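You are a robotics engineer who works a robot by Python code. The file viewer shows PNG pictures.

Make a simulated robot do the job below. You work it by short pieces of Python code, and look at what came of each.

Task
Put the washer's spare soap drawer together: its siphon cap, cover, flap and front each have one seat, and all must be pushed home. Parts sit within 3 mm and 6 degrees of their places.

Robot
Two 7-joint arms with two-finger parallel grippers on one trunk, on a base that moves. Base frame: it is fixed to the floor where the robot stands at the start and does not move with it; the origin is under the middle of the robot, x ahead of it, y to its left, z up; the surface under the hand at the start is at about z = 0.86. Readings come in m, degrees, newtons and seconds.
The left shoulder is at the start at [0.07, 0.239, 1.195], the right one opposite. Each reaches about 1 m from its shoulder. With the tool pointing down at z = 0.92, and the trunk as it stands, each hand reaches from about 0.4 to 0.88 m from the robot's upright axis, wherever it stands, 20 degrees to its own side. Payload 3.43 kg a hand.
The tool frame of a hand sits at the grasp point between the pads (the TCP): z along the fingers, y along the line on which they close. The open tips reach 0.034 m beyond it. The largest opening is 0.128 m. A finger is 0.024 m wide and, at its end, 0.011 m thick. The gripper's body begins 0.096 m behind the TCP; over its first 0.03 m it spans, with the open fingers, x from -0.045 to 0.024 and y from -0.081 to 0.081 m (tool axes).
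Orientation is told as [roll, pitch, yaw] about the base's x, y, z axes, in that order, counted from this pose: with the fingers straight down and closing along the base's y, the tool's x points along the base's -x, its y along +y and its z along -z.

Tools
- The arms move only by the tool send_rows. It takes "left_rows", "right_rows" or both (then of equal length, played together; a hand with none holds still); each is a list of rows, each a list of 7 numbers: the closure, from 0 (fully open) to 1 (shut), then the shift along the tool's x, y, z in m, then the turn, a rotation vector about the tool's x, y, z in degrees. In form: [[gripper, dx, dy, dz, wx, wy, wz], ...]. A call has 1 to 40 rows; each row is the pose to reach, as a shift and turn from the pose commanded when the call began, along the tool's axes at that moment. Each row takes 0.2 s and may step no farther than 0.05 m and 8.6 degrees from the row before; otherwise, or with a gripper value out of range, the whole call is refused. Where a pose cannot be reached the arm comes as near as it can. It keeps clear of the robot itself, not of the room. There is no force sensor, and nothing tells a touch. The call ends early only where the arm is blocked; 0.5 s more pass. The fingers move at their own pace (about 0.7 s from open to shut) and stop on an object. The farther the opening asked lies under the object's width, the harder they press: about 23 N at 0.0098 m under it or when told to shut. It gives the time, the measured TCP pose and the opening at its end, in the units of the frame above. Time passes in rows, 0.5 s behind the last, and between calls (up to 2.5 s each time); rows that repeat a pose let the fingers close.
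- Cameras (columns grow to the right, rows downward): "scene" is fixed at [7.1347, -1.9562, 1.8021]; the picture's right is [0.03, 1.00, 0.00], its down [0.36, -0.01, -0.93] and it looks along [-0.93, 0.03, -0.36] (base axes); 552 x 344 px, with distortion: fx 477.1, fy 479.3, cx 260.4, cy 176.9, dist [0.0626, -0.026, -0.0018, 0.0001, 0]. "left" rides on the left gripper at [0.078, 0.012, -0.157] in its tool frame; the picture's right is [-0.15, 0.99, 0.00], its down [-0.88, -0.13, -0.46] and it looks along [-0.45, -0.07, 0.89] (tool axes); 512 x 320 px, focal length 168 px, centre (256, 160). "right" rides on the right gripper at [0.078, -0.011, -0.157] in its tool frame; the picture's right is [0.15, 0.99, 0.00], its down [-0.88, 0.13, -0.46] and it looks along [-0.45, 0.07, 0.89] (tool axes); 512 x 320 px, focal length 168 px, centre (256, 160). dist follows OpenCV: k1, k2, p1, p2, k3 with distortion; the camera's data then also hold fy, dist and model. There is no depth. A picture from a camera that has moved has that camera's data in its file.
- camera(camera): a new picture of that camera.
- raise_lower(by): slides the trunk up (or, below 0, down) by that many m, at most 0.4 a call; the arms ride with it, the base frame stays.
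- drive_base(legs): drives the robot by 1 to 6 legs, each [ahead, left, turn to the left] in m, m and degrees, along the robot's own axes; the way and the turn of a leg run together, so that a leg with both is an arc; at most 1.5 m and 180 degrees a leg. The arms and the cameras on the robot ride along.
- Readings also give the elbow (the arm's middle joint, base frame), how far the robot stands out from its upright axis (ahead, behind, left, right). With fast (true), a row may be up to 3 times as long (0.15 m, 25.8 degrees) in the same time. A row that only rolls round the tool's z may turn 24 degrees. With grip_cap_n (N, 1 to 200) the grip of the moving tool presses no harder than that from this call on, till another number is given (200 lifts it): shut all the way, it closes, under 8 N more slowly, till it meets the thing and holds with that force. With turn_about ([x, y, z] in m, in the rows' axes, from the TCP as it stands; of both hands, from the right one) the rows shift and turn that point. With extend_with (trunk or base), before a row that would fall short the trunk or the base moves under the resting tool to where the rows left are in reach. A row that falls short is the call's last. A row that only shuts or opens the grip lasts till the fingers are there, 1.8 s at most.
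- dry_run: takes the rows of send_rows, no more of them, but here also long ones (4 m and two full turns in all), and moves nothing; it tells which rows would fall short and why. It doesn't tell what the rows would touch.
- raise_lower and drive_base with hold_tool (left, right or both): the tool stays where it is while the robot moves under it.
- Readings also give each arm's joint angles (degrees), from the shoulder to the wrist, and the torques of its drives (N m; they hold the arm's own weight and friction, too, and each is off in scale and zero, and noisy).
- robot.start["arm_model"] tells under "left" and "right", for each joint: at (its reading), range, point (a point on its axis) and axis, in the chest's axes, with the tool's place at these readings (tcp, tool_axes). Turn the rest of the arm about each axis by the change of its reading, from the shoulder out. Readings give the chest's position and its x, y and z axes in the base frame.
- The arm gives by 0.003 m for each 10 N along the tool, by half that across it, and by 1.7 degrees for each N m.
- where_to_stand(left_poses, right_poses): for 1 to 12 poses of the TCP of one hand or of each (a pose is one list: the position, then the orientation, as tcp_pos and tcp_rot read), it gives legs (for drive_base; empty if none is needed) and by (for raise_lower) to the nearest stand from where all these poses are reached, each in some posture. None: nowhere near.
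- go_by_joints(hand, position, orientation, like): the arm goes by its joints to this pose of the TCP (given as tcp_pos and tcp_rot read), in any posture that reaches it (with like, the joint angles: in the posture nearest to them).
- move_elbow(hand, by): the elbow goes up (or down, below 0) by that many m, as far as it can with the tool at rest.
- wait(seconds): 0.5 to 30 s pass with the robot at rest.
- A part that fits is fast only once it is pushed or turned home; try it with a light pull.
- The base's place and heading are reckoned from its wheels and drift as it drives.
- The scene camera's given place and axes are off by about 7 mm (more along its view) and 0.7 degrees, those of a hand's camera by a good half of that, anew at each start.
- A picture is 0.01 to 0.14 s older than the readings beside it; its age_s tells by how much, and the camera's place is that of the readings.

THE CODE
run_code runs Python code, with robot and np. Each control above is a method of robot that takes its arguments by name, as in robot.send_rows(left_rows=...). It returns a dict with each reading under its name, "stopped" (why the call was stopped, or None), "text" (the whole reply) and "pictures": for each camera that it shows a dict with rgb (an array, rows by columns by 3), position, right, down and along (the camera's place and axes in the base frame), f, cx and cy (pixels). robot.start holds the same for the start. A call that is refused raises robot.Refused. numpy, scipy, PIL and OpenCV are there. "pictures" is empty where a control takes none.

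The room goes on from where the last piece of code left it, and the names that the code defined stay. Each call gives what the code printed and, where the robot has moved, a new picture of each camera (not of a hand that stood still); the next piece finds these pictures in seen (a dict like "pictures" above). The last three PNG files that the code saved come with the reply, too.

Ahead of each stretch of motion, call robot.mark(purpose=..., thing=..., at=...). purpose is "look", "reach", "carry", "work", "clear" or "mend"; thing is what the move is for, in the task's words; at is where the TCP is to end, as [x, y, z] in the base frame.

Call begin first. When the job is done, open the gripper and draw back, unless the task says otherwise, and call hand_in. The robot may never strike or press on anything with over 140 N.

Request:
begin()

```text
The code runs in /workdir/runs/start0.
time: 0.0
left_tcp_pos: [0.6633, 0.341, 1.153]
left_tcp_rot: [0.0, 0.1, 0.0]
left_grip_width: 0.1279
left_joint angles: [99.8, 43.3, -74.7, 80.5, -86.4, 112.7, -141.2]
left_joint torques: [35.95, 0.11, 8.58, -3.18, -0.31, 0.25, 0.23]
left_elbow: [0.3962, 0.5115, 1.2582]
right_tcp_pos: [0.4887, -0.1856, 1.1946]
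right_tcp_rot: [0.0, 0.1, 0.0]
right_grip_width: 0.128
right_joint angles: [101.3, 37.9, -64.4, 113.7, -67.1, 115.1, -97.0]
right_joint torques: [21.76, -3.02, 7.93, -1.57, 0.13, 0.26, 0.04]
right_elbow: [0.4185, -0.4812, 1.2764]
trunk travel left (down, up): [-0.675, 0.265]
robot x, y, heading: [0.0012, -0.0021, 0.3]
stands out: [0.721, 0.299, 0.592, 0.559]
chest position: [0.0048, -0.0001, 1.1937]
chest axes: [[1.0, 0.0, -0.0043], [0.0, 1.0, -0.0004], [0.0043, 0.0004, 1.0]]
at 0 s; pictures: scene, right, left
```

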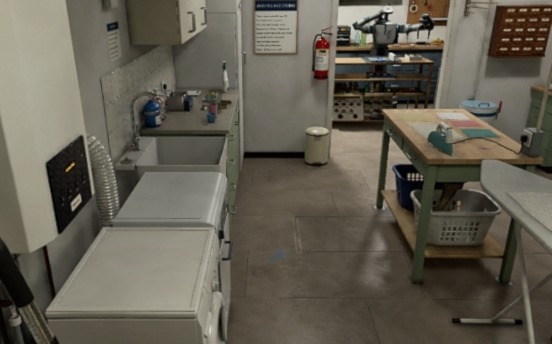

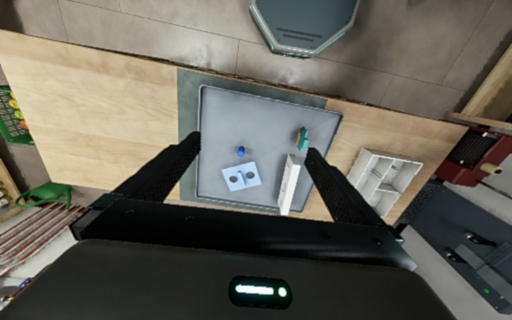

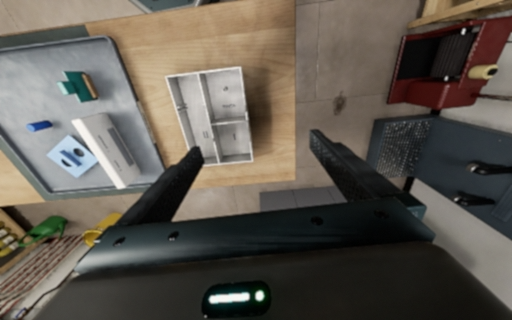

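```python
from PIL import Image
import cv2
S=robot.start
print(S.keys())
for k,v in S['pictures'].items():
    print(k,{a:(b if a!='rgb' else b.shape) for a,b in v.items()})
print(S['arm_model'])
def up(rgb,name,box=None,s=3):
    im=Image.fromarray(rgb)
    if box: im=im.crop(box)
    im=im.resize((im.width*s,im.height*s),Image.BICUBIC)
    im.save(name)
up(S['pictures']['left']['rgb'],'l.png',(0,20,300,220),5)
up(S['pictures']['right']['rgb'],'r.png',(170,60,450,240),5)
up(S['pictures']['scene']['rgb'],'s.png',(310,0,470,130),6)
```

```text
dict_keys(['stopped', 'text', 'time', 'left_tcp_pos', 'left_tcp_rot', 'left_grip_width', 'left_joint angles', 'left_joint torques', 'left_elbow', 'right_tcp_pos', 'right_tcp_rot', 'right_grip_width', 'right_joint angles', 'right_joint torques', 'right_elbow', 'trunk travel left (down, up)', 'robot x, y, heading', 'stands out', 'chest position', 'chest axes', 'pictures', 'arm_model'])
scene {'position': array([ 7.1347, -1.9562,  1.8021]), 'right': array([0.0283, 0.9996, 0.    ]), 'down': array([ 0.3617, -0.0102, -0.9322]), 'along': array([-0.9319,  0.0264, -0.3618]), 'f': 477.1, 'cx': 260.4, 'cy': 176.9, 'fy': 479.3, 'dist': array([ 0.0626, -0.026 , -0.0018,  0.0001,  0.    ]), 'model': 'radial', 'age_s': 0.112, 'rgb': (344, 552, 3)}
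right {'position': array([ 0.4121, -0.196 ,  1.3519]), 'right': array([-1.468e-01,  9.891e-01, -3.000e-04]), 'down': array([0.8811, 0.1309, 0.4544]), 'along': array([ 0.4496,  0.0665, -0.8907]), 'f': 167.9, 'cx': 256.0, 'cy': 160.0, 'age_s': 0.036, 'rgb': (320, 512, 3)}
left {'position': array([0.5875, 0.3525, 1.3094]), 'right': array([1.467e-01, 9.891e-01, 6.000e-04]), 'down': array([ 0.8805, -0.1309,  0.4557]), 'along': array([ 0.4508, -0.0664, -0.8902]), 'f': 167.9, 'cx': 256.0, 'cy': 160.0, 'age_s': 0.024, 'rgb': (320, 512, 3)}
{'left': {'at': [99.78, 43.33, -74.65, 80.47, -86.4, 112.73, -141.18], 'range': [[-66.0, 170.0], [-23.0, 147.0], [-147.0, 147.0], [2.0, 144.0], [-164.0, 164.0], [-115.0, 115.0], [-172.0, 172.0]], 'point': [[0.0648, 0.1628, 0.0007], [0.0648, 0.239, 0.0007], [0.1569, 0.3272, 0.0171], [0.3914, 0.51, 0.0674], [0.4883, 0.4736, 0.1116], [0.6521, 0.3412, 0.2012], [0.6526, 0.3412, 0.1462]], 'axis': [[0.0, -1.0, -0.0004], [-0.1742, -0.0004, 0.9847], [-0.7163, -0.6861, -0.127], [0.3468, -0.1922, -0.918], [-0.7157, 0.5784, -0.3915], [0.6268, 0.7792, 0.0053], [-0.0077, -0.0006, 1.0]], 'slides': [False, False, False, False, False, False, False], 'tcp': [0.6539, 0.3413, -0.0348], 'tool_axes': [[-1.0, -0.0001, -0.0077], [-0.0001, 1.0, 0.0006], [0.0077, 0.0006, -1.0]]}, 'right': {'at': [101.29, 37.88, -64.43, 113.72, -67.09, 115.1, -96.96], 'range': [[-66.0, 170.0], [-23.0, 147.0], [-147.0, 147.0], [2.0, 144.0], [-164.0, 164.0], [-115.0, 115.0], [-172.0, 172.0]], 'point': [[0.0648, -0.1638, 0.0006], [0.0648, -0.2399, 0.0006], [0.1642, -0.3188, 0.0208], [0.411, -0.4797, 0.0855], [0.4516, -0.3919, 0.1431], [0.476, -0.1862, 0.2404], [0.4764, -0.1862, 0.1854]], 'axis': [[0.0, -1.0, -0.0004], [0.2001, 0.0004, -0.9798], [0.7734, -0.614, 0.1577], [-0.4401, -0.341, 0.8307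], [0.1066, 0.8987, 0.4254], [-0.9926, 0.1213, -0.0075], [0.0076, 0.0004, -1.0]], 'slides': [False, False, False, False, False, False, False], 'tcp': [0.4778, -0.1861, 0.0045], 'tool_axes': [[-1.0, 0.0001, -0.0076], [0.0001, 1.0, 0.0004], [0.0076, 0.0004, -1.0]]}}
at 0 s; pictures: l.png, r.png, s.png
```

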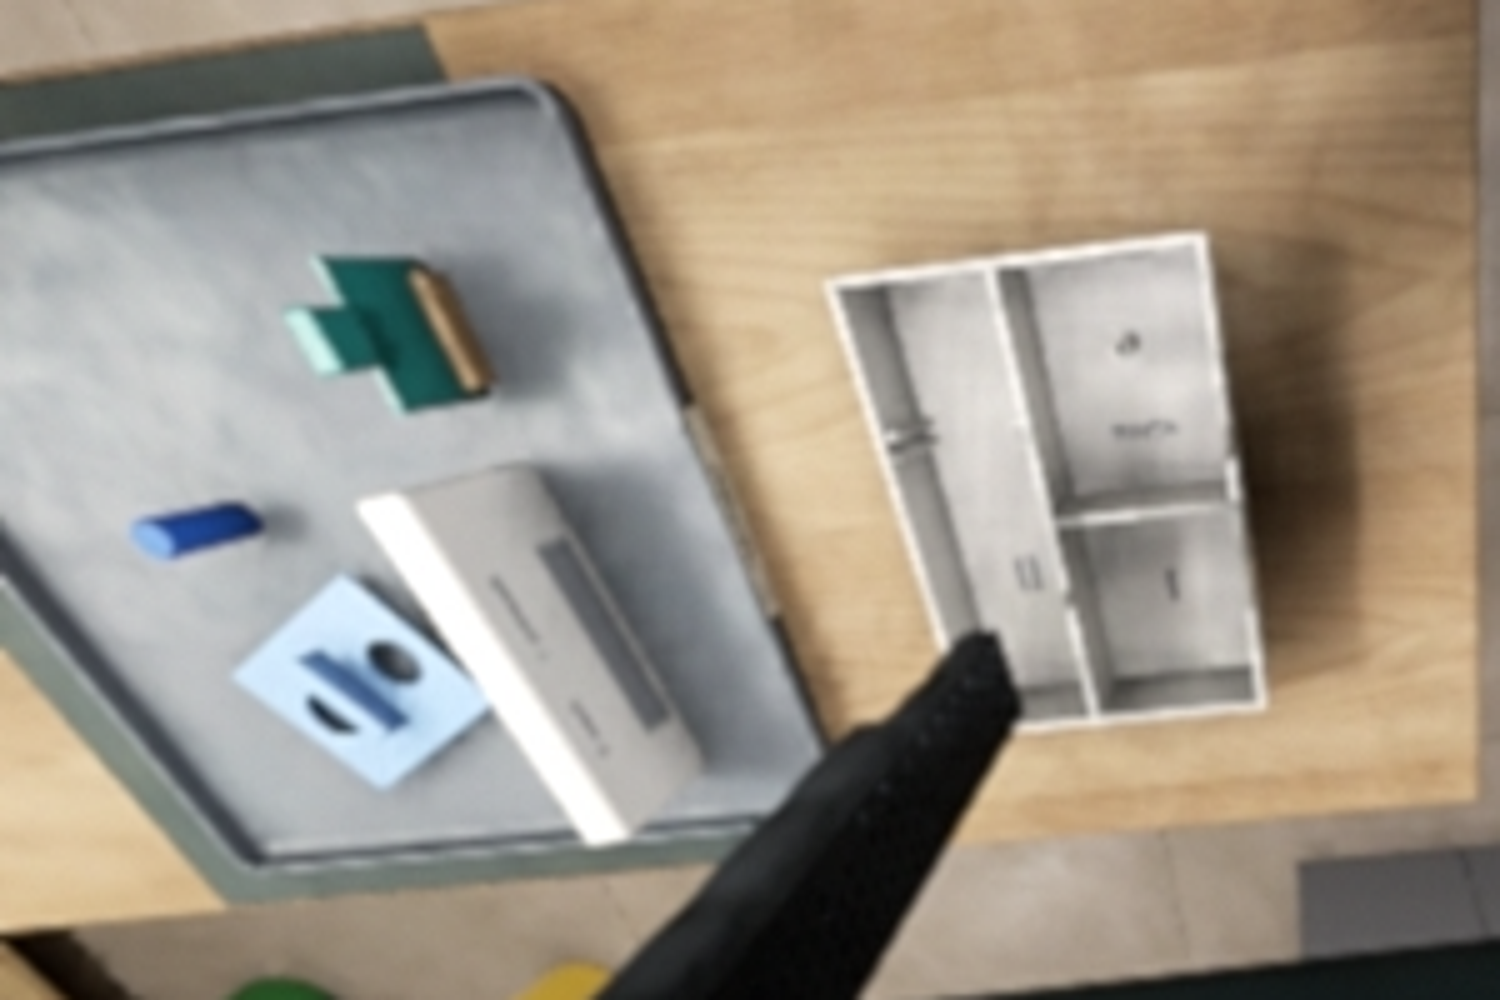

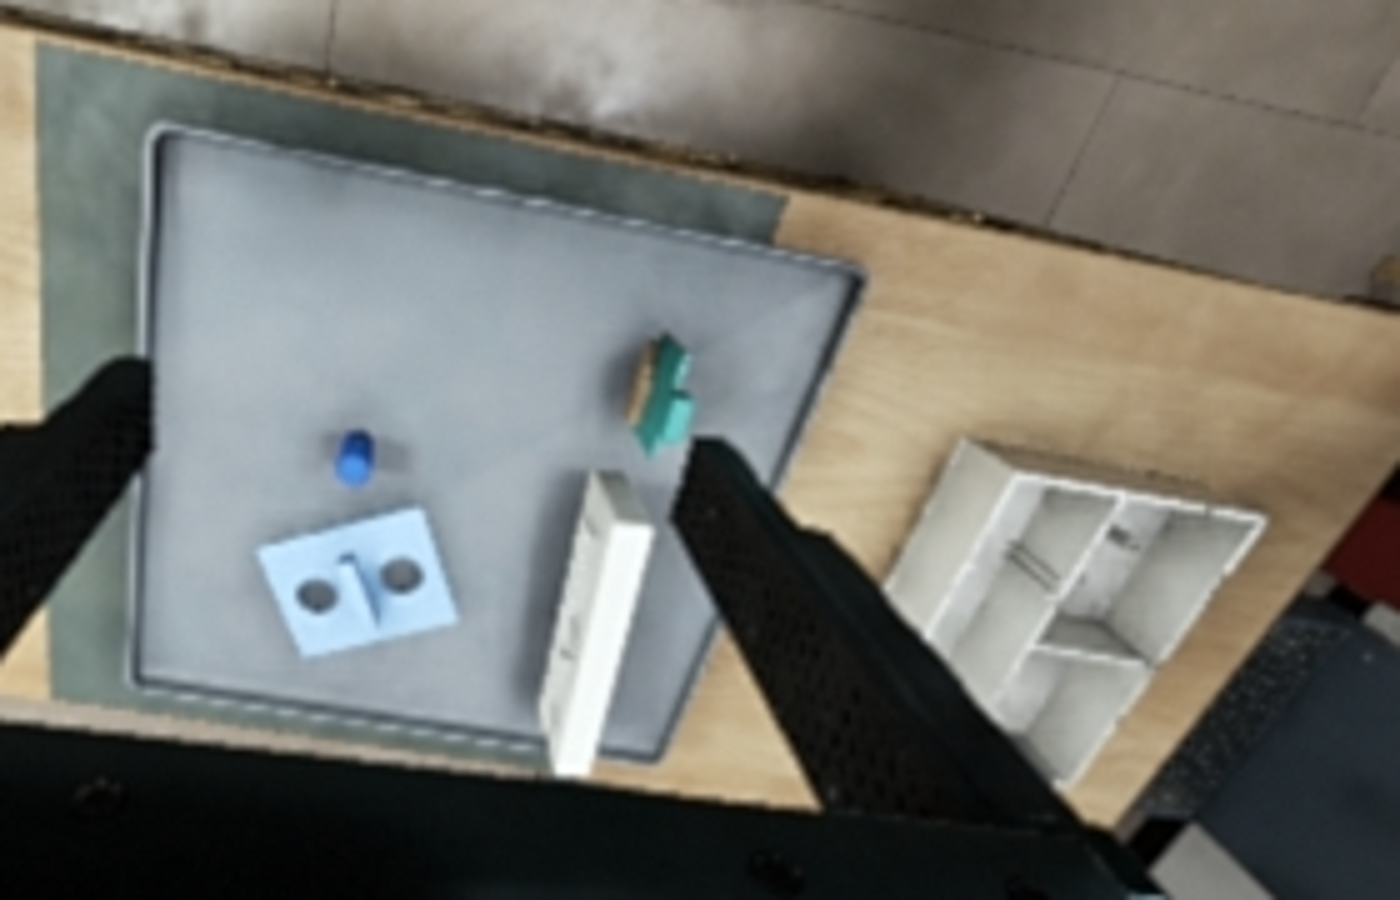

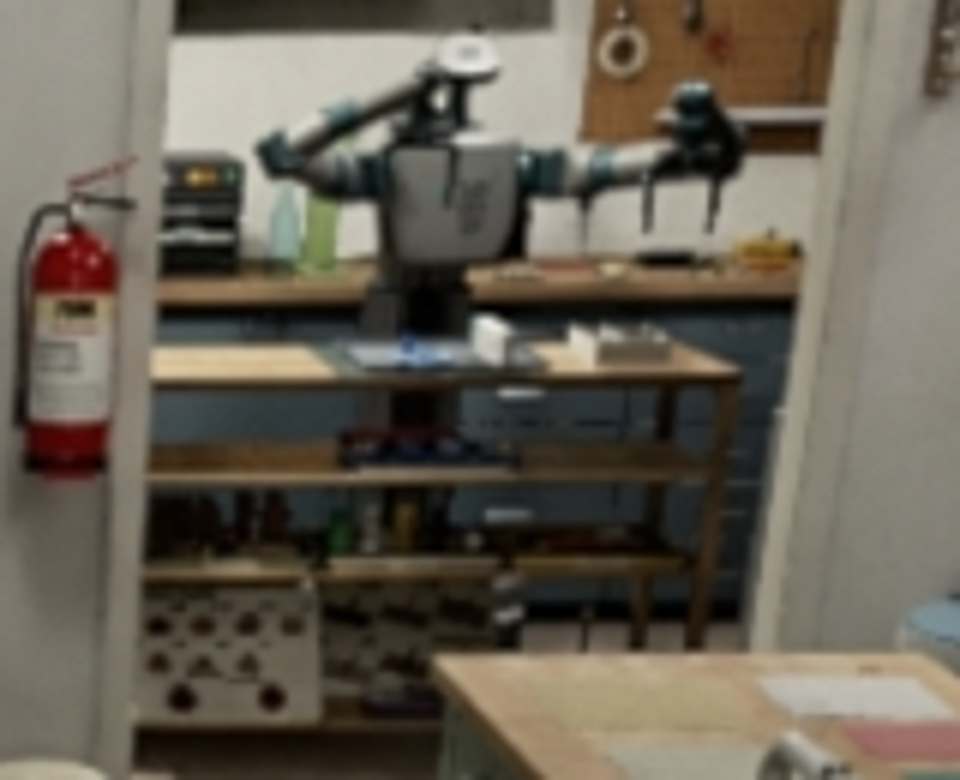

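```python
from scipy.spatial.transform import Rotation as Rot
def ray(P,u,v):
    d=np.array(P['along'])+np.array(P['right'])*(u-P['cx'])/P['f']+np.array(P['down'])*(v-P['cy'])/P['f']
    return np.array(P['position']),d/np.linalg.norm(d)
def onz(P,u,v,z):
    o,d=ray(P,u,v); return o+d*(z-o[2])/d[2]
def proj(P,X):
    X=np.asarray(X,float)-np.array(P['position'])
    zc=X@np.array(P['along'])
    return np.stack([P['cx']+P['f']*(X@np.array(P['right']))/zc,P['cy']+P['f']*(X@np.array(P['down']))/zc],-1)
def tri(obs):
    A=np.zeros((3,3));b=np.zeros(3)
    for P,u,v in obs:
        o,d=ray(P,u,v);M=np.eye(3)-np.outer(d,d);A+=M;b+=M@o
    X=np.linalg.solve(A,b)
    return X,[np.round(proj(P,X)-[u,v],2) for P,u,v in obs]
def avgpic(cam,n=8):
    ps=[robot.camera(camera=cam)['pictures'][cam] for i in range(n)]
    P=dict(ps[-1]); P['rgbf']=np.mean([p['rgb'].astype(float) for p in ps],0)
    print(cam,'std',np.std([p['rgb'].astype(float) for p in ps],0).mean())
    P['rgb']=np.clip(P['rgbf']+.5,0,255).astype(np.uint8)
    return P
L0=avgpic('left');R0=avgpic('right')
up(L0['rgb'],'l.png',(155,55,275,175),9)
up(R0['rgb'],'r.png',(340,135,440,225),10)
```

```text
left std 5.506963432289865
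right std 4.55413331865353
at 0 s; pictures: l.png, r.png
```

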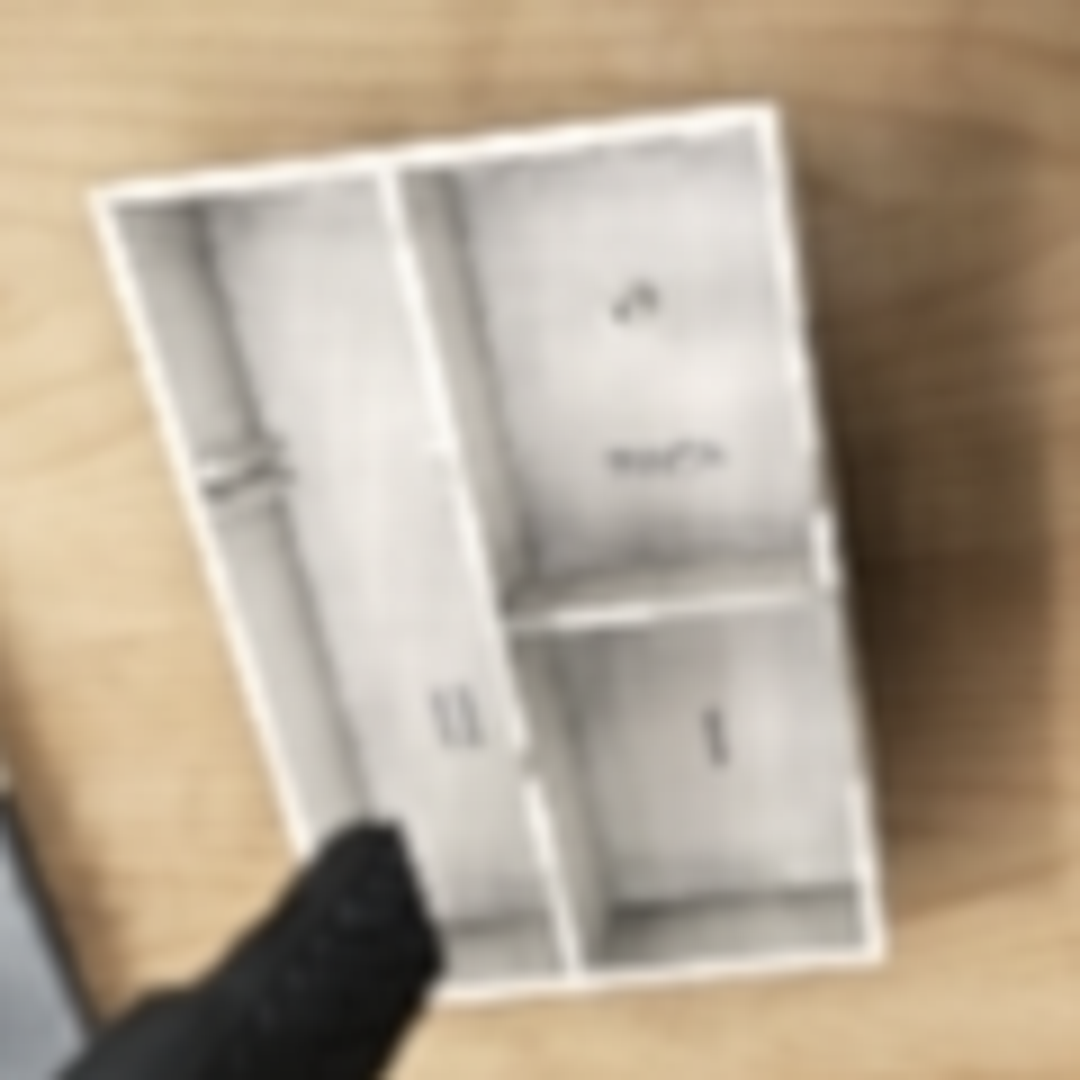

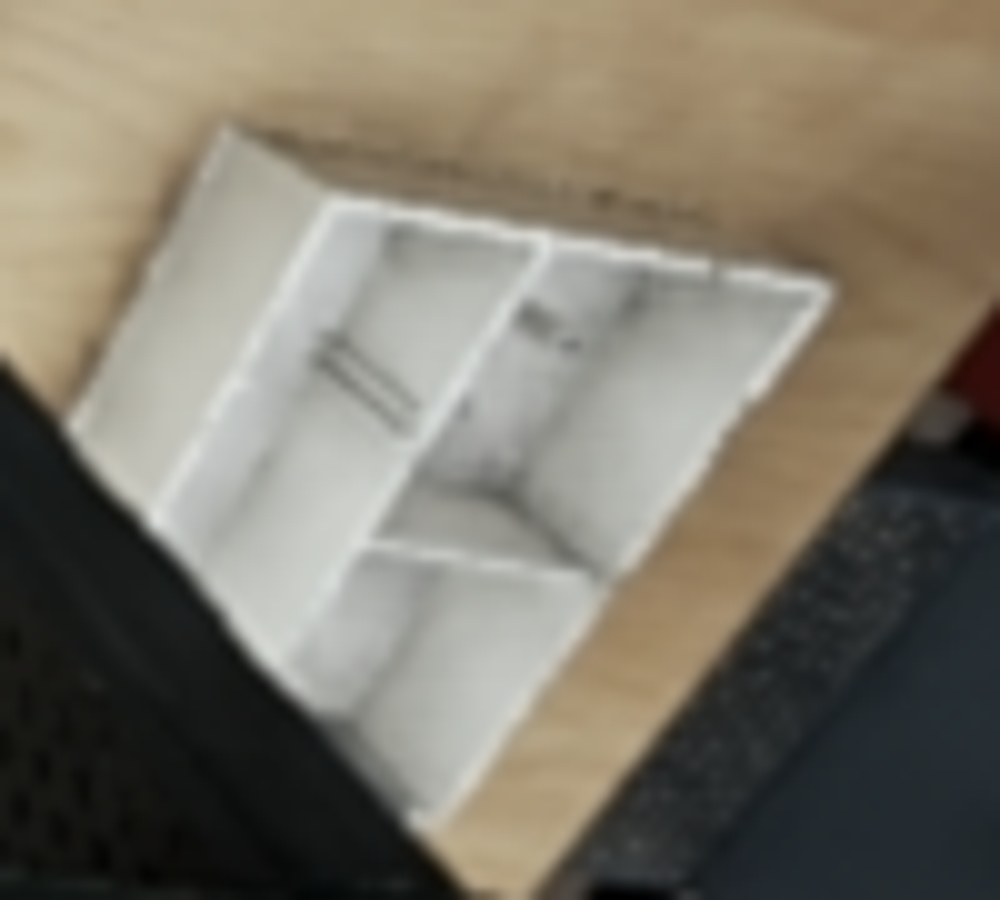

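```python
def t2(l,r): 
    X,e=tri([(L0,*l),(R0,*r)]); return np.round(X,4),e
print('A',t2((165.2,76.1),(373.0,154.5)))
print('B',t2((241.4,66.1),(423.5,163.3)))
print('C',t2((253.3,161.9),(383,218)))
f=lambda x,y:(x/5,20+y/5); g=lambda x,y:(170+x/5,60+y/5)
print('captop',t2(f(153,538),g(354,468)))
print('cover c1',t2(f(343,573),g(421,505)))
print('cover c2',t2(f(233,677),g(256,549)))
print('cover c3',t2(f(383,792),g(303,659)))
print('front near top (-y)',t2(f(358,503),g(615,524)))
print('front near top (+y)',t2(f(403,492),g(654,525)))
print('front far top',t2(f(588,846),g(553,775)))
print('flap tab',t2(f(310,340),g(681,418)))
print('tray corner',t2(f(545,82),g(865,268)),t2(f(250,868),g(130,686)))
up(L0['rgb'],'l.png',(15,55,155,200),8)
up(R0['rgb'],'r.png',(210,115,320,225),10)
```

```text
A (array([0.5641, 0.1645, 0.9176]), [array([0.03, 0.36]), array([ 0.16, -0.18])])
B (array([0.5695, 0.3251, 0.9167]), [array([-0.05,  0.39]), array([ 0.2 , -0.17])])
C (array([0.7928, 0.3149, 0.9155]), [array([-0.06,  0.45]), array([ 0.1 , -0.31])])
captop (array([ 0.6221, -0.2097,  0.9075]), [array([0.06, 0.06]), array([ 0.02, -0.02])])
cover c1 (array([ 0.6566, -0.1657,  0.8769]), [array([ 0.06, -0.11]), array([-0.03,  0.1 ])])
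cover c2 (array([ 0.7041, -0.2679,  0.877 ]), [array([0.06, 0.  ]), array([0.01, 0.02])])
cover c3 (array([ 0.7876, -0.2303,  0.8787]), [array([0.04, 0.03]), array([ 0.02, -0.  ])])
front near top (-y) (array([ 0.6185, -0.0613,  0.9417]), [array([0.05, 0.18]), array([ 0.06, -0.11])])
front near top (+y) (array([ 0.6167, -0.0394,  0.9409]), [array([0.05, 0.01]), array([0.01, 0.01])])
front far top (array([ 0.806 , -0.056 ,  0.9434]), [array([-0.03,  0.2 ]), array([ 0.05, -0.15])])
flap tab (array([ 0.5541, -0.0415,  0.938 ]), [array([ 0.02, -0.27]), array([-0.09,  0.2 ])])
tray corner (array([0.4727, 0.0577, 0.877 ]), [array([0.06, 0.09]), array([ 0.04, -0.03])]) (array([ 0.8283, -0.35  ,  0.8797]), [array([-0.01,  0.16]), array([ 0.07, -0.12])])
at 0 s; pictures: l.png, r.png
```

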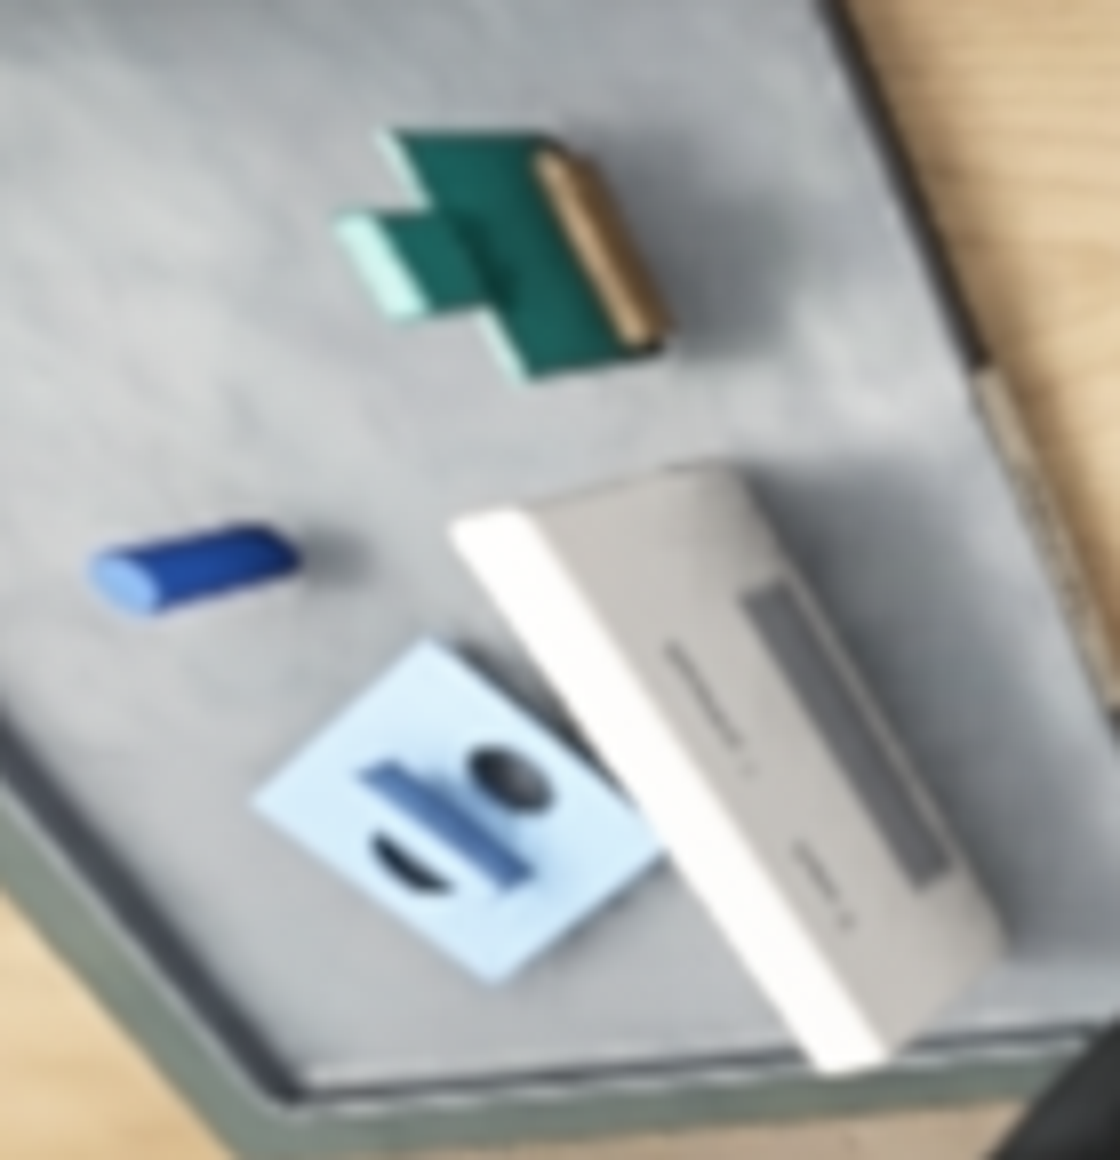

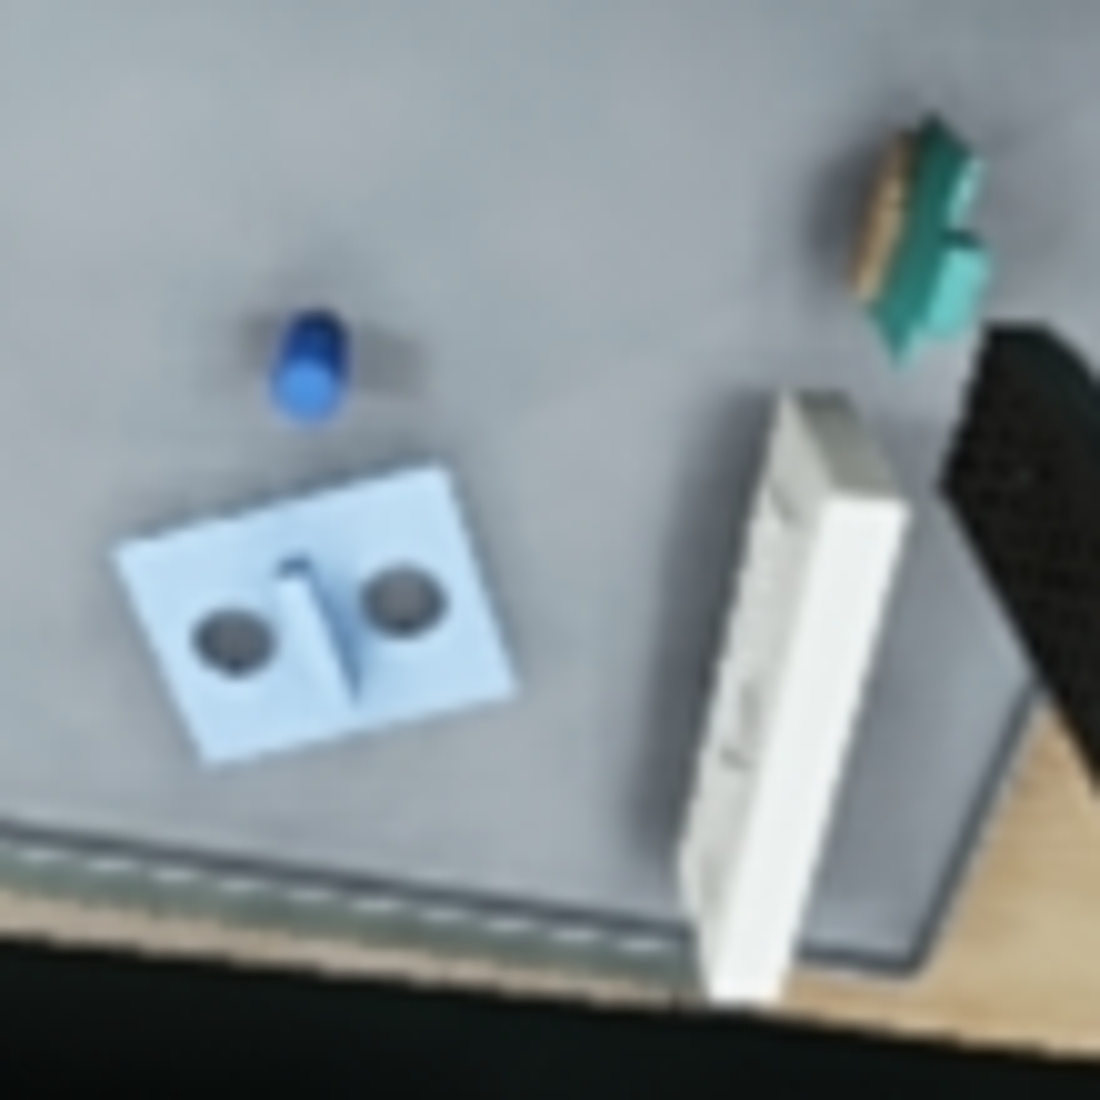

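```python
from scipy.spatial.transform import Slerp
R00=np.diag([-1.,1,-1])
def RPY(r,p,y): return Rot.from_euler('xyz',[r,p,y],degrees=True).as_matrix()@R00
def toRPY(R): return Rot.from_matrix(R@R00.T).as_euler('xyz',degrees=True)
CMD={h:[np.array(S[h+'_tcp_pos'],float),RPY(*S[h+'_tcp_rot']),0.0] for h in('left','right')}
LAST=S
def rows_for(h,poses):
    p0,Rr,_=CMD[h]; out=[]
    for p,R,g in poses:
        out.append([float(np.clip(g,0,1))]+list(map(float,Rr.T@(p-p0)))+list(map(float,Rot.from_matrix(Rr.T@R).as_rotvec(degrees=True))))
    return out
def path(h,wps,n=None,v=0.035,w=7.0,blend=0.25,start=None):
    """wps: list of (pos,R,grip); smooth path with eased ends"""
    st=start or CMD[h]
    pts=[(np.array(st[0]),st[1],st[2])]+[(np.array(a,float),b,c) for a,b,c in wps]
    seg=[]
    for a,b in zip(pts[:-1],pts[1:]):
        seg.append(max(np.linalg.norm(b[0]-a[0])/v,np.degrees(Rot.from_matrix(a[1].T@b[1]).magnitude())/w,1e-3))
    T=np.r_[0,np.cumsum(seg)]
    nn=n or max(2,int(np.ceil(T[-1]*1.15))+1)
    t=np.arange(1,nn+1)/nn
    a=min(0.5,2.0/nn)  # trapezoid
    vm=1/(1-a)
    s=np.where(t<a,vm*t*t/(2*a),np.where(t>1-a,1-vm*(1-t)**2/(2*a),vm*(t-a/2)))*T[-1]
    s=np.clip(s,0,T[-1])
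    sl=Slerp(T,Rot.from_matrix([q[1] for q in pts]))
    P=np.array([q[0] for q in pts]);G=np.array([q[2] for q in pts])
    out=[]
    for si in s:
        wd=min(0.8,si,T[-1]-si) if len(pts)>2 and blend else 0
        ss=si+np.linspace(-wd,wd,7)
        p=np.array([np.interp(ss,T,P[:,k]).mean() for k in range(3)])
        out.append((p,sl(si).as_matrix(),float(np.interp(si,T,G))))
    return out
def status(r,hands=('left','right')):
    for h in hands:
        p=np.array(r[h+'_tcp_pos']);R=RPY(*r[h+'_tcp_rot'])
        print(h,'pos',p,'rot',r[h+'_tcp_rot'],'w',r[h+'_grip_width'],'err mm',np.round((p-CMD[h][0])*1e3,1),'deg',np.round(Rot.from_matrix(R@CMD[h][1].T).as_rotvec(degrees=True),2))
        print('   q',r[h+'_joint angles'],'tau',r[h+'_joint torques'])
    print('t',r['time'],'stopped',r['stopped'],'base',r['robot x, y, heading'],'chest',r['chest position'])
def send(left=None,right=None,quiet=False,**kw):
    global LAST
    n=max(len(left or []),len(right or []))
    args={}
    for h,ps in(('left',left),('right',right)):
        if ps:
            ps=list(ps)+[ps[-1]]*(n-len(ps))
            args[h+'_rows']=rows_for(h,ps)
    r=robot.send_rows(**args,**kw)
    for h,ps in(('left',left),('right',right)):
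        if ps: CMD[h]=[np.array(ps[-1][0]),ps[-1][1],ps[-1][2]]
    LAST=r
    if not quiet or r['stopped']: status(r,[h for h,ps in(('left',left),('right',right)) if ps])
    if r['stopped']: print(r['text'])
    return r
def dry(h,wps):
    r=robot.dry_run(**{h+'_rows':rows_for(h,[(np.array(a,float),b,c) for a,b,c in wps])})
    print(r['text'])
def G(w): return 1-w/0.128
dry('left',[((0.66,0.27,0.985),RPY(0,0,0),0)])
dry('right',[((0.622,-0.21,0.98),RPY(0,0,0),0),((0.622,-0.21,0.92),RPY(0,0,0),0),((0.622,-0.21,1.02),RPY(0,0,0),0)])
ps=[robot.camera(camera='left') for i in range(5)]
print(ps[0]['text'])
g0=ps[0]['pictures']['left']['rgb'].mean(2)
for p in ps[1:]:
    g1=p['pictures']['left']['rgb'].mean(2)
    print(cv2.phaseCorrelate(g0[:200],g1[:200]),g1.mean(),(g1-g0).std(),p['pictures']['left']['position'])
```

```text
every row is in reach
every row is in reach
taken
((0.016046167661357913, -0.005952532548462841), 0.9758044867511755) 95.28836669921876 5.081644944939751 [0.5875 0.3525 1.3094]
((0.007559858848168233, -0.011560680485089847), 0.9760188572858098) 101.8686299641927 1.8655902814490053 [0.5875 0.3525 1.3094]
((0.014099694230054638, 0.0036047533951801825), 0.9726209475826901) 101.21143595377603 2.166879842575644 [0.5875 0.3525 1.3094]
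((0.005180584179015568, 0.0009418699729195623), 0.9753184891100284) 101.9258036295573 1.843970997723766 [0.5875 0.3525 1.3094]
at 0 s; pictures: scene
```

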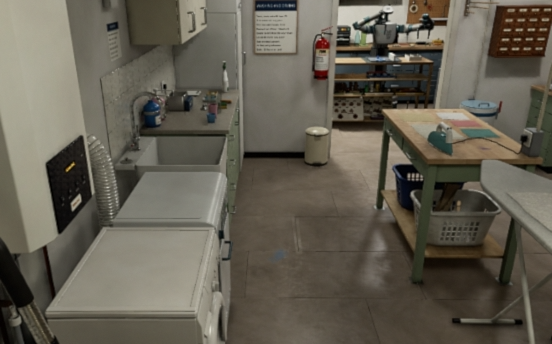

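```python
VIEWS={}
def snap(cam,name,n=4):
    ps=[robot.camera(camera=cam)['pictures'][cam] for i in range(n)]
    P=dict(ps[-1]); P['rgbf']=np.mean([p['rgb'].astype(float) for p in ps],0)
    P['rgb']=np.clip(P['rgbf']+.5,0,255).astype(np.uint8)
    P['tcp']=np.array(LAST[cam+'_tcp_pos']);P['R']=RPY(*LAST[cam+'_tcp_rot']);P['cam']=cam;P['w']=LAST[cam+'_grip_width']
    P['base']=LAST['robot x, y, heading']
    VIEWS[name]=P
    return P
for nm,P,c in(('L0',L0,'left'),('R0',R0,'right')):
    P['tcp']=np.array(S[c+'_tcp_pos']);P['R']=RPY(*S[c+'_tcp_rot']);P['cam']=c;P['w']=0.128;VIEWS[nm]=P
robot.mark(purpose='reach',thing='siphon cap',at=[0.622,-0.21,0.985])
pr=path('right',[((0.622,-0.21,0.985),RPY(0,0,0),G(0.06))],n=11)
pl=path('left',[((0.67,0.29,0.98),RPY(0,0,0),0)],n=11)
r=send(left=pl,right=pr)
L1=snap('left','L1');R1=snap('right','R1')
up(L1['rgb'],'l.png',(130,20,350,220),6)
up(R1['rgb'],'r.png',(190,70,430,230),6)
```

```text
left pos [0.6693 0.2906 0.9818] rot [0.0, 0.1, 0.0] w 0.1279 err mm [-0.7  0.6  1.8] deg [0.  0.1 0. ]
   q [91.7, 43.1, -88.7, 88.5, -88.9, 92.4, -134.5] tau [37.27, 2.5, 10.0, -3.42, -0.13, 0.27, 0.25]
right pos [ 0.6224 -0.2089  0.9844] rot [-0.1, 0.1, 0.0] w 0.0596 err mm [ 0.4  1.1 -0.6] deg [-0.1  0.1  0. ]
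   q [92.7, 39.4, -89.4, 99.8, -87.8, 91.9, -119.6] tau [25.7, -1.16, 10.16, 0.99, 0.2, 0.36, 0.05]
t 4.0 stopped None base [0.0012, -0.0021, 0.3] chest [0.0051, -0.0003, 1.1938]
at 4 s; pictures: scene, right, left, l.png, r.png
```

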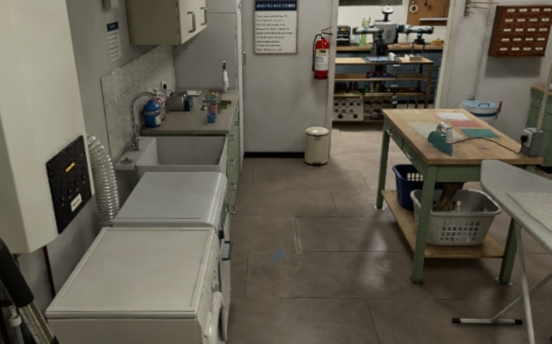

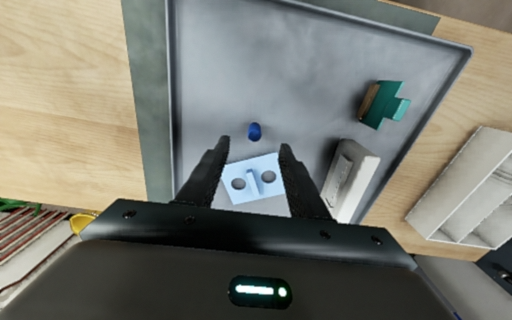

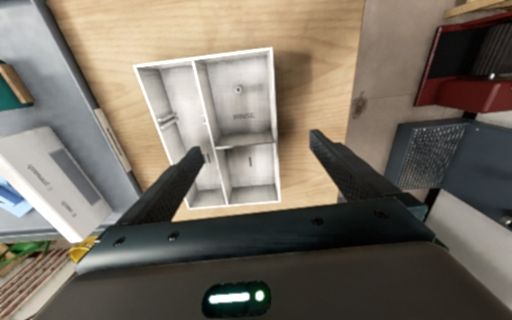

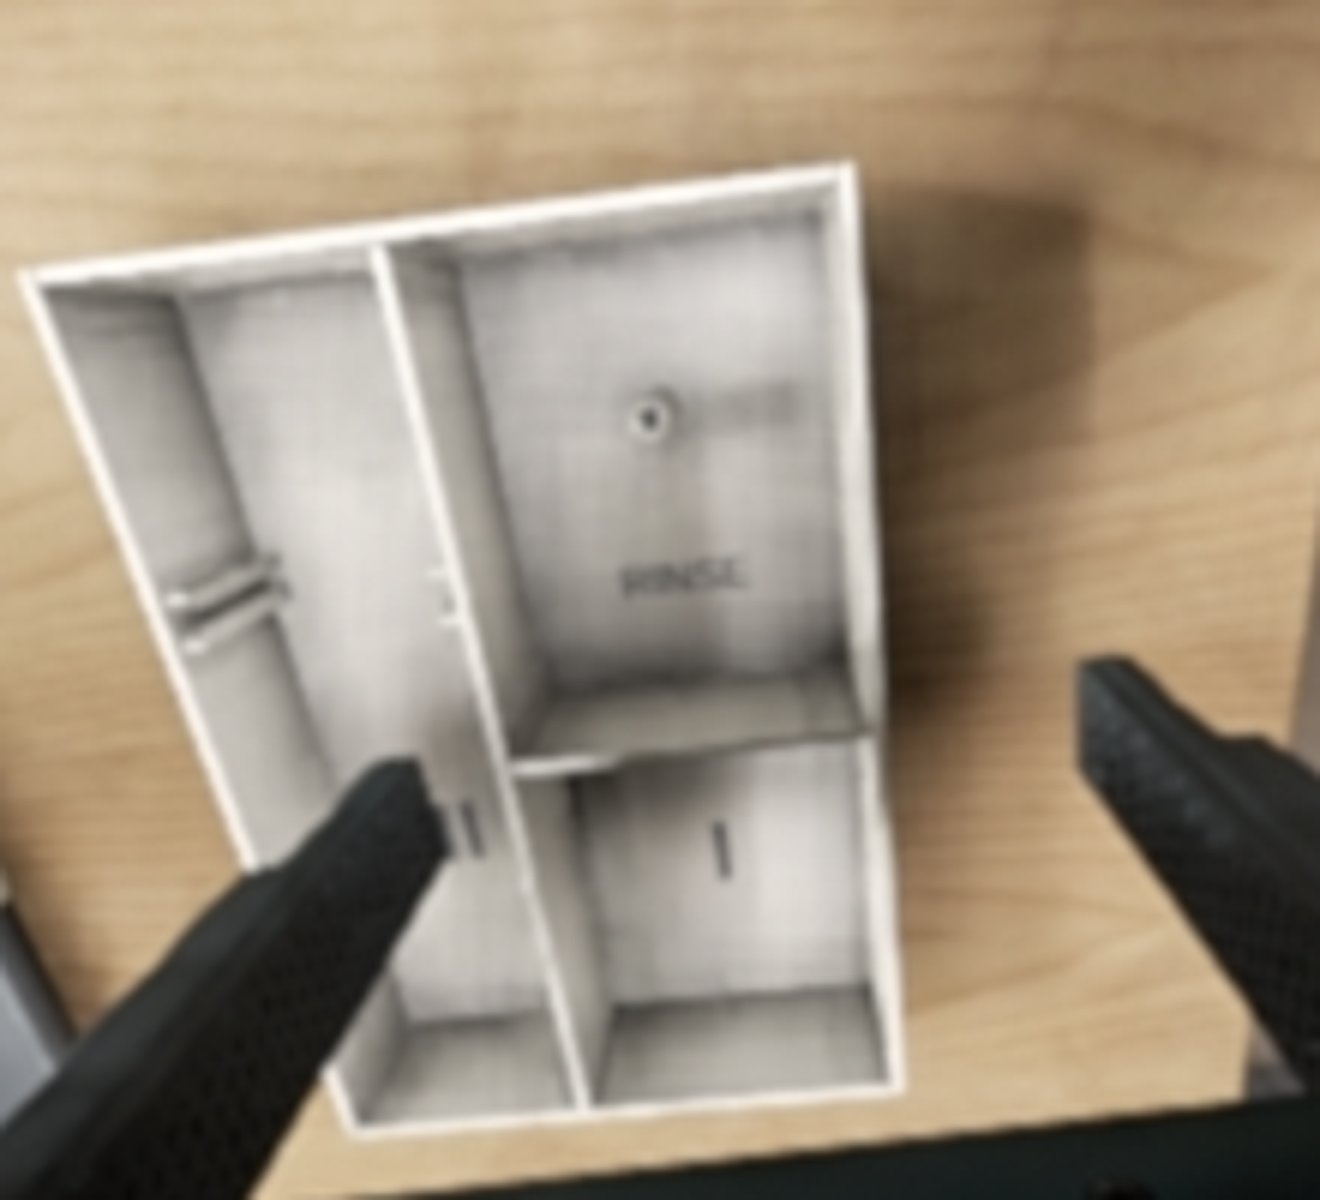

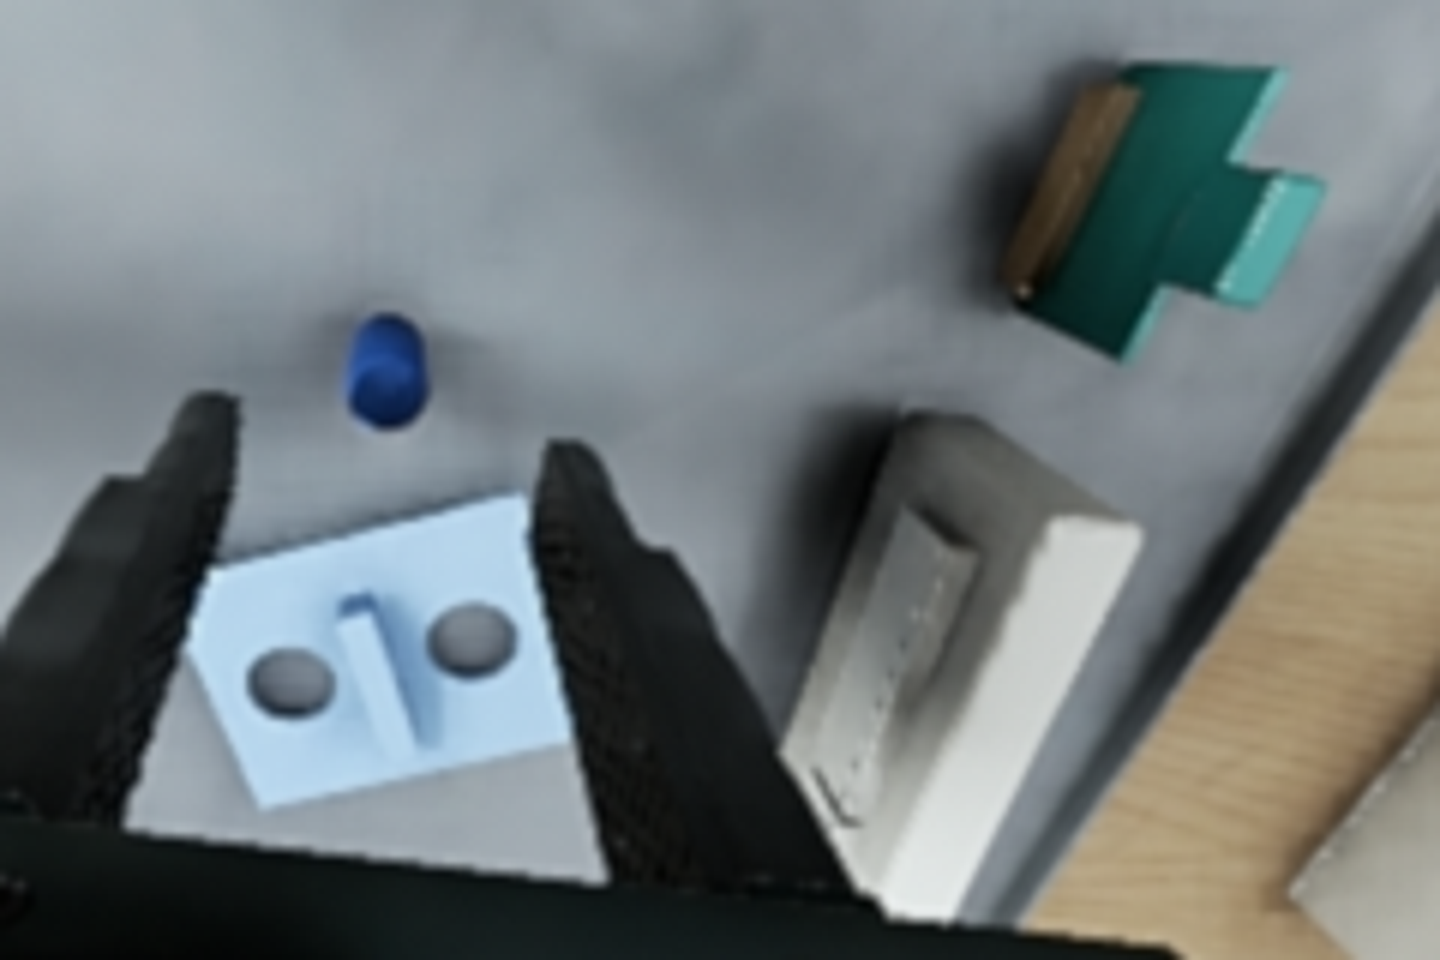

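```python
from PIL import ImageDraw
def rect(P,o,ax,ay,w,h,res=0.00025,name=None,grid=0.01,gain=None):
    """plane picture: pixel (i,j) = o+ax*i*res+ay*j*res"""
    o=np.array(o,float);ax=np.array(ax,float);ay=np.array(ay,float)
    W,H=int(w/res),int(h/res)
    I,J=np.meshgrid(np.arange(W)+.5,np.arange(H)+.5)
    X=o+ax*I[...,None]*res+ay*J[...,None]*res
    uv=proj(P,X)-0.5
    im=cv2.remap(P['rgbf'].astype(np.float32),uv[...,0].astype(np.float32),uv[...,1].astype(np.float32),cv2.INTER_CUBIC)
    if gain: im=(im-gain[0])*255/(gain[1]-gain[0])
    im=Image.fromarray(np.clip(im,0,255).astype(np.uint8))
    if grid:
        d=ImageDraw.Draw(im)
        a0=o@ax;b0=o@ay
        for k in np.arange(np.ceil(a0/grid),(a0+w)/grid):
            x=(k*grid-a0)/res; d.line([(x,0),(x,8)],fill=(255,0,0)); d.text((x+2,8),'%d'%round(k*grid*1000),fill=(255,0,0))
            for m in np.arange(np.ceil(b0/grid),(b0+h)/grid):
                y=(m*grid-b0)/res; d.ellipse([x-1,y-1,x+1,y+1],fill=(255,0,0))
        for k in np.arange(np.ceil(b0/grid),(b0+h)/grid):
            y=(k*grid-b0)/res; d.line([(0,y),(8,y)],fill=(255,0,0)); d.text((10,y-5),'%d'%round(k*grid*1000),fill=(255,0,0))
    if name: im.save(name)
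    return im
rect(L1,(0.545,0.135,0.9165),(0,1,0),(1,0,0),0.21,0.28,name='a.png')
a=rect(R1,(0.60,-0.0615,0.96),(1,0.028,0),(0,0,-1),0.23,0.11,res=0.0002)
b=rect(R0,(0.60,-0.0615,0.96),(1,0.028,0),(0,0,-1),0.23,0.11,res=0.0002)
def stack(ims,name,hor=False):
    if hor:
        c=Image.new('RGB',(sum(i.width for i in ims),max(i.height for i in ims)));x=0
        for i in ims: c.paste(i,(x,0));x+=i.width
    else:
        c=Image.new('RGB',(max(i.width for i in ims),sum(i.height for i in ims)));y=0
        for i in ims: c.paste(i,(0,y));y+=i.height
    c.save(name)
stack([a,b],'b.png')
up(R1['rgb'],'c.png',(310,130,390,230),11)
```

```text
at 4 s; pictures: a.png, b.png, c.png
```

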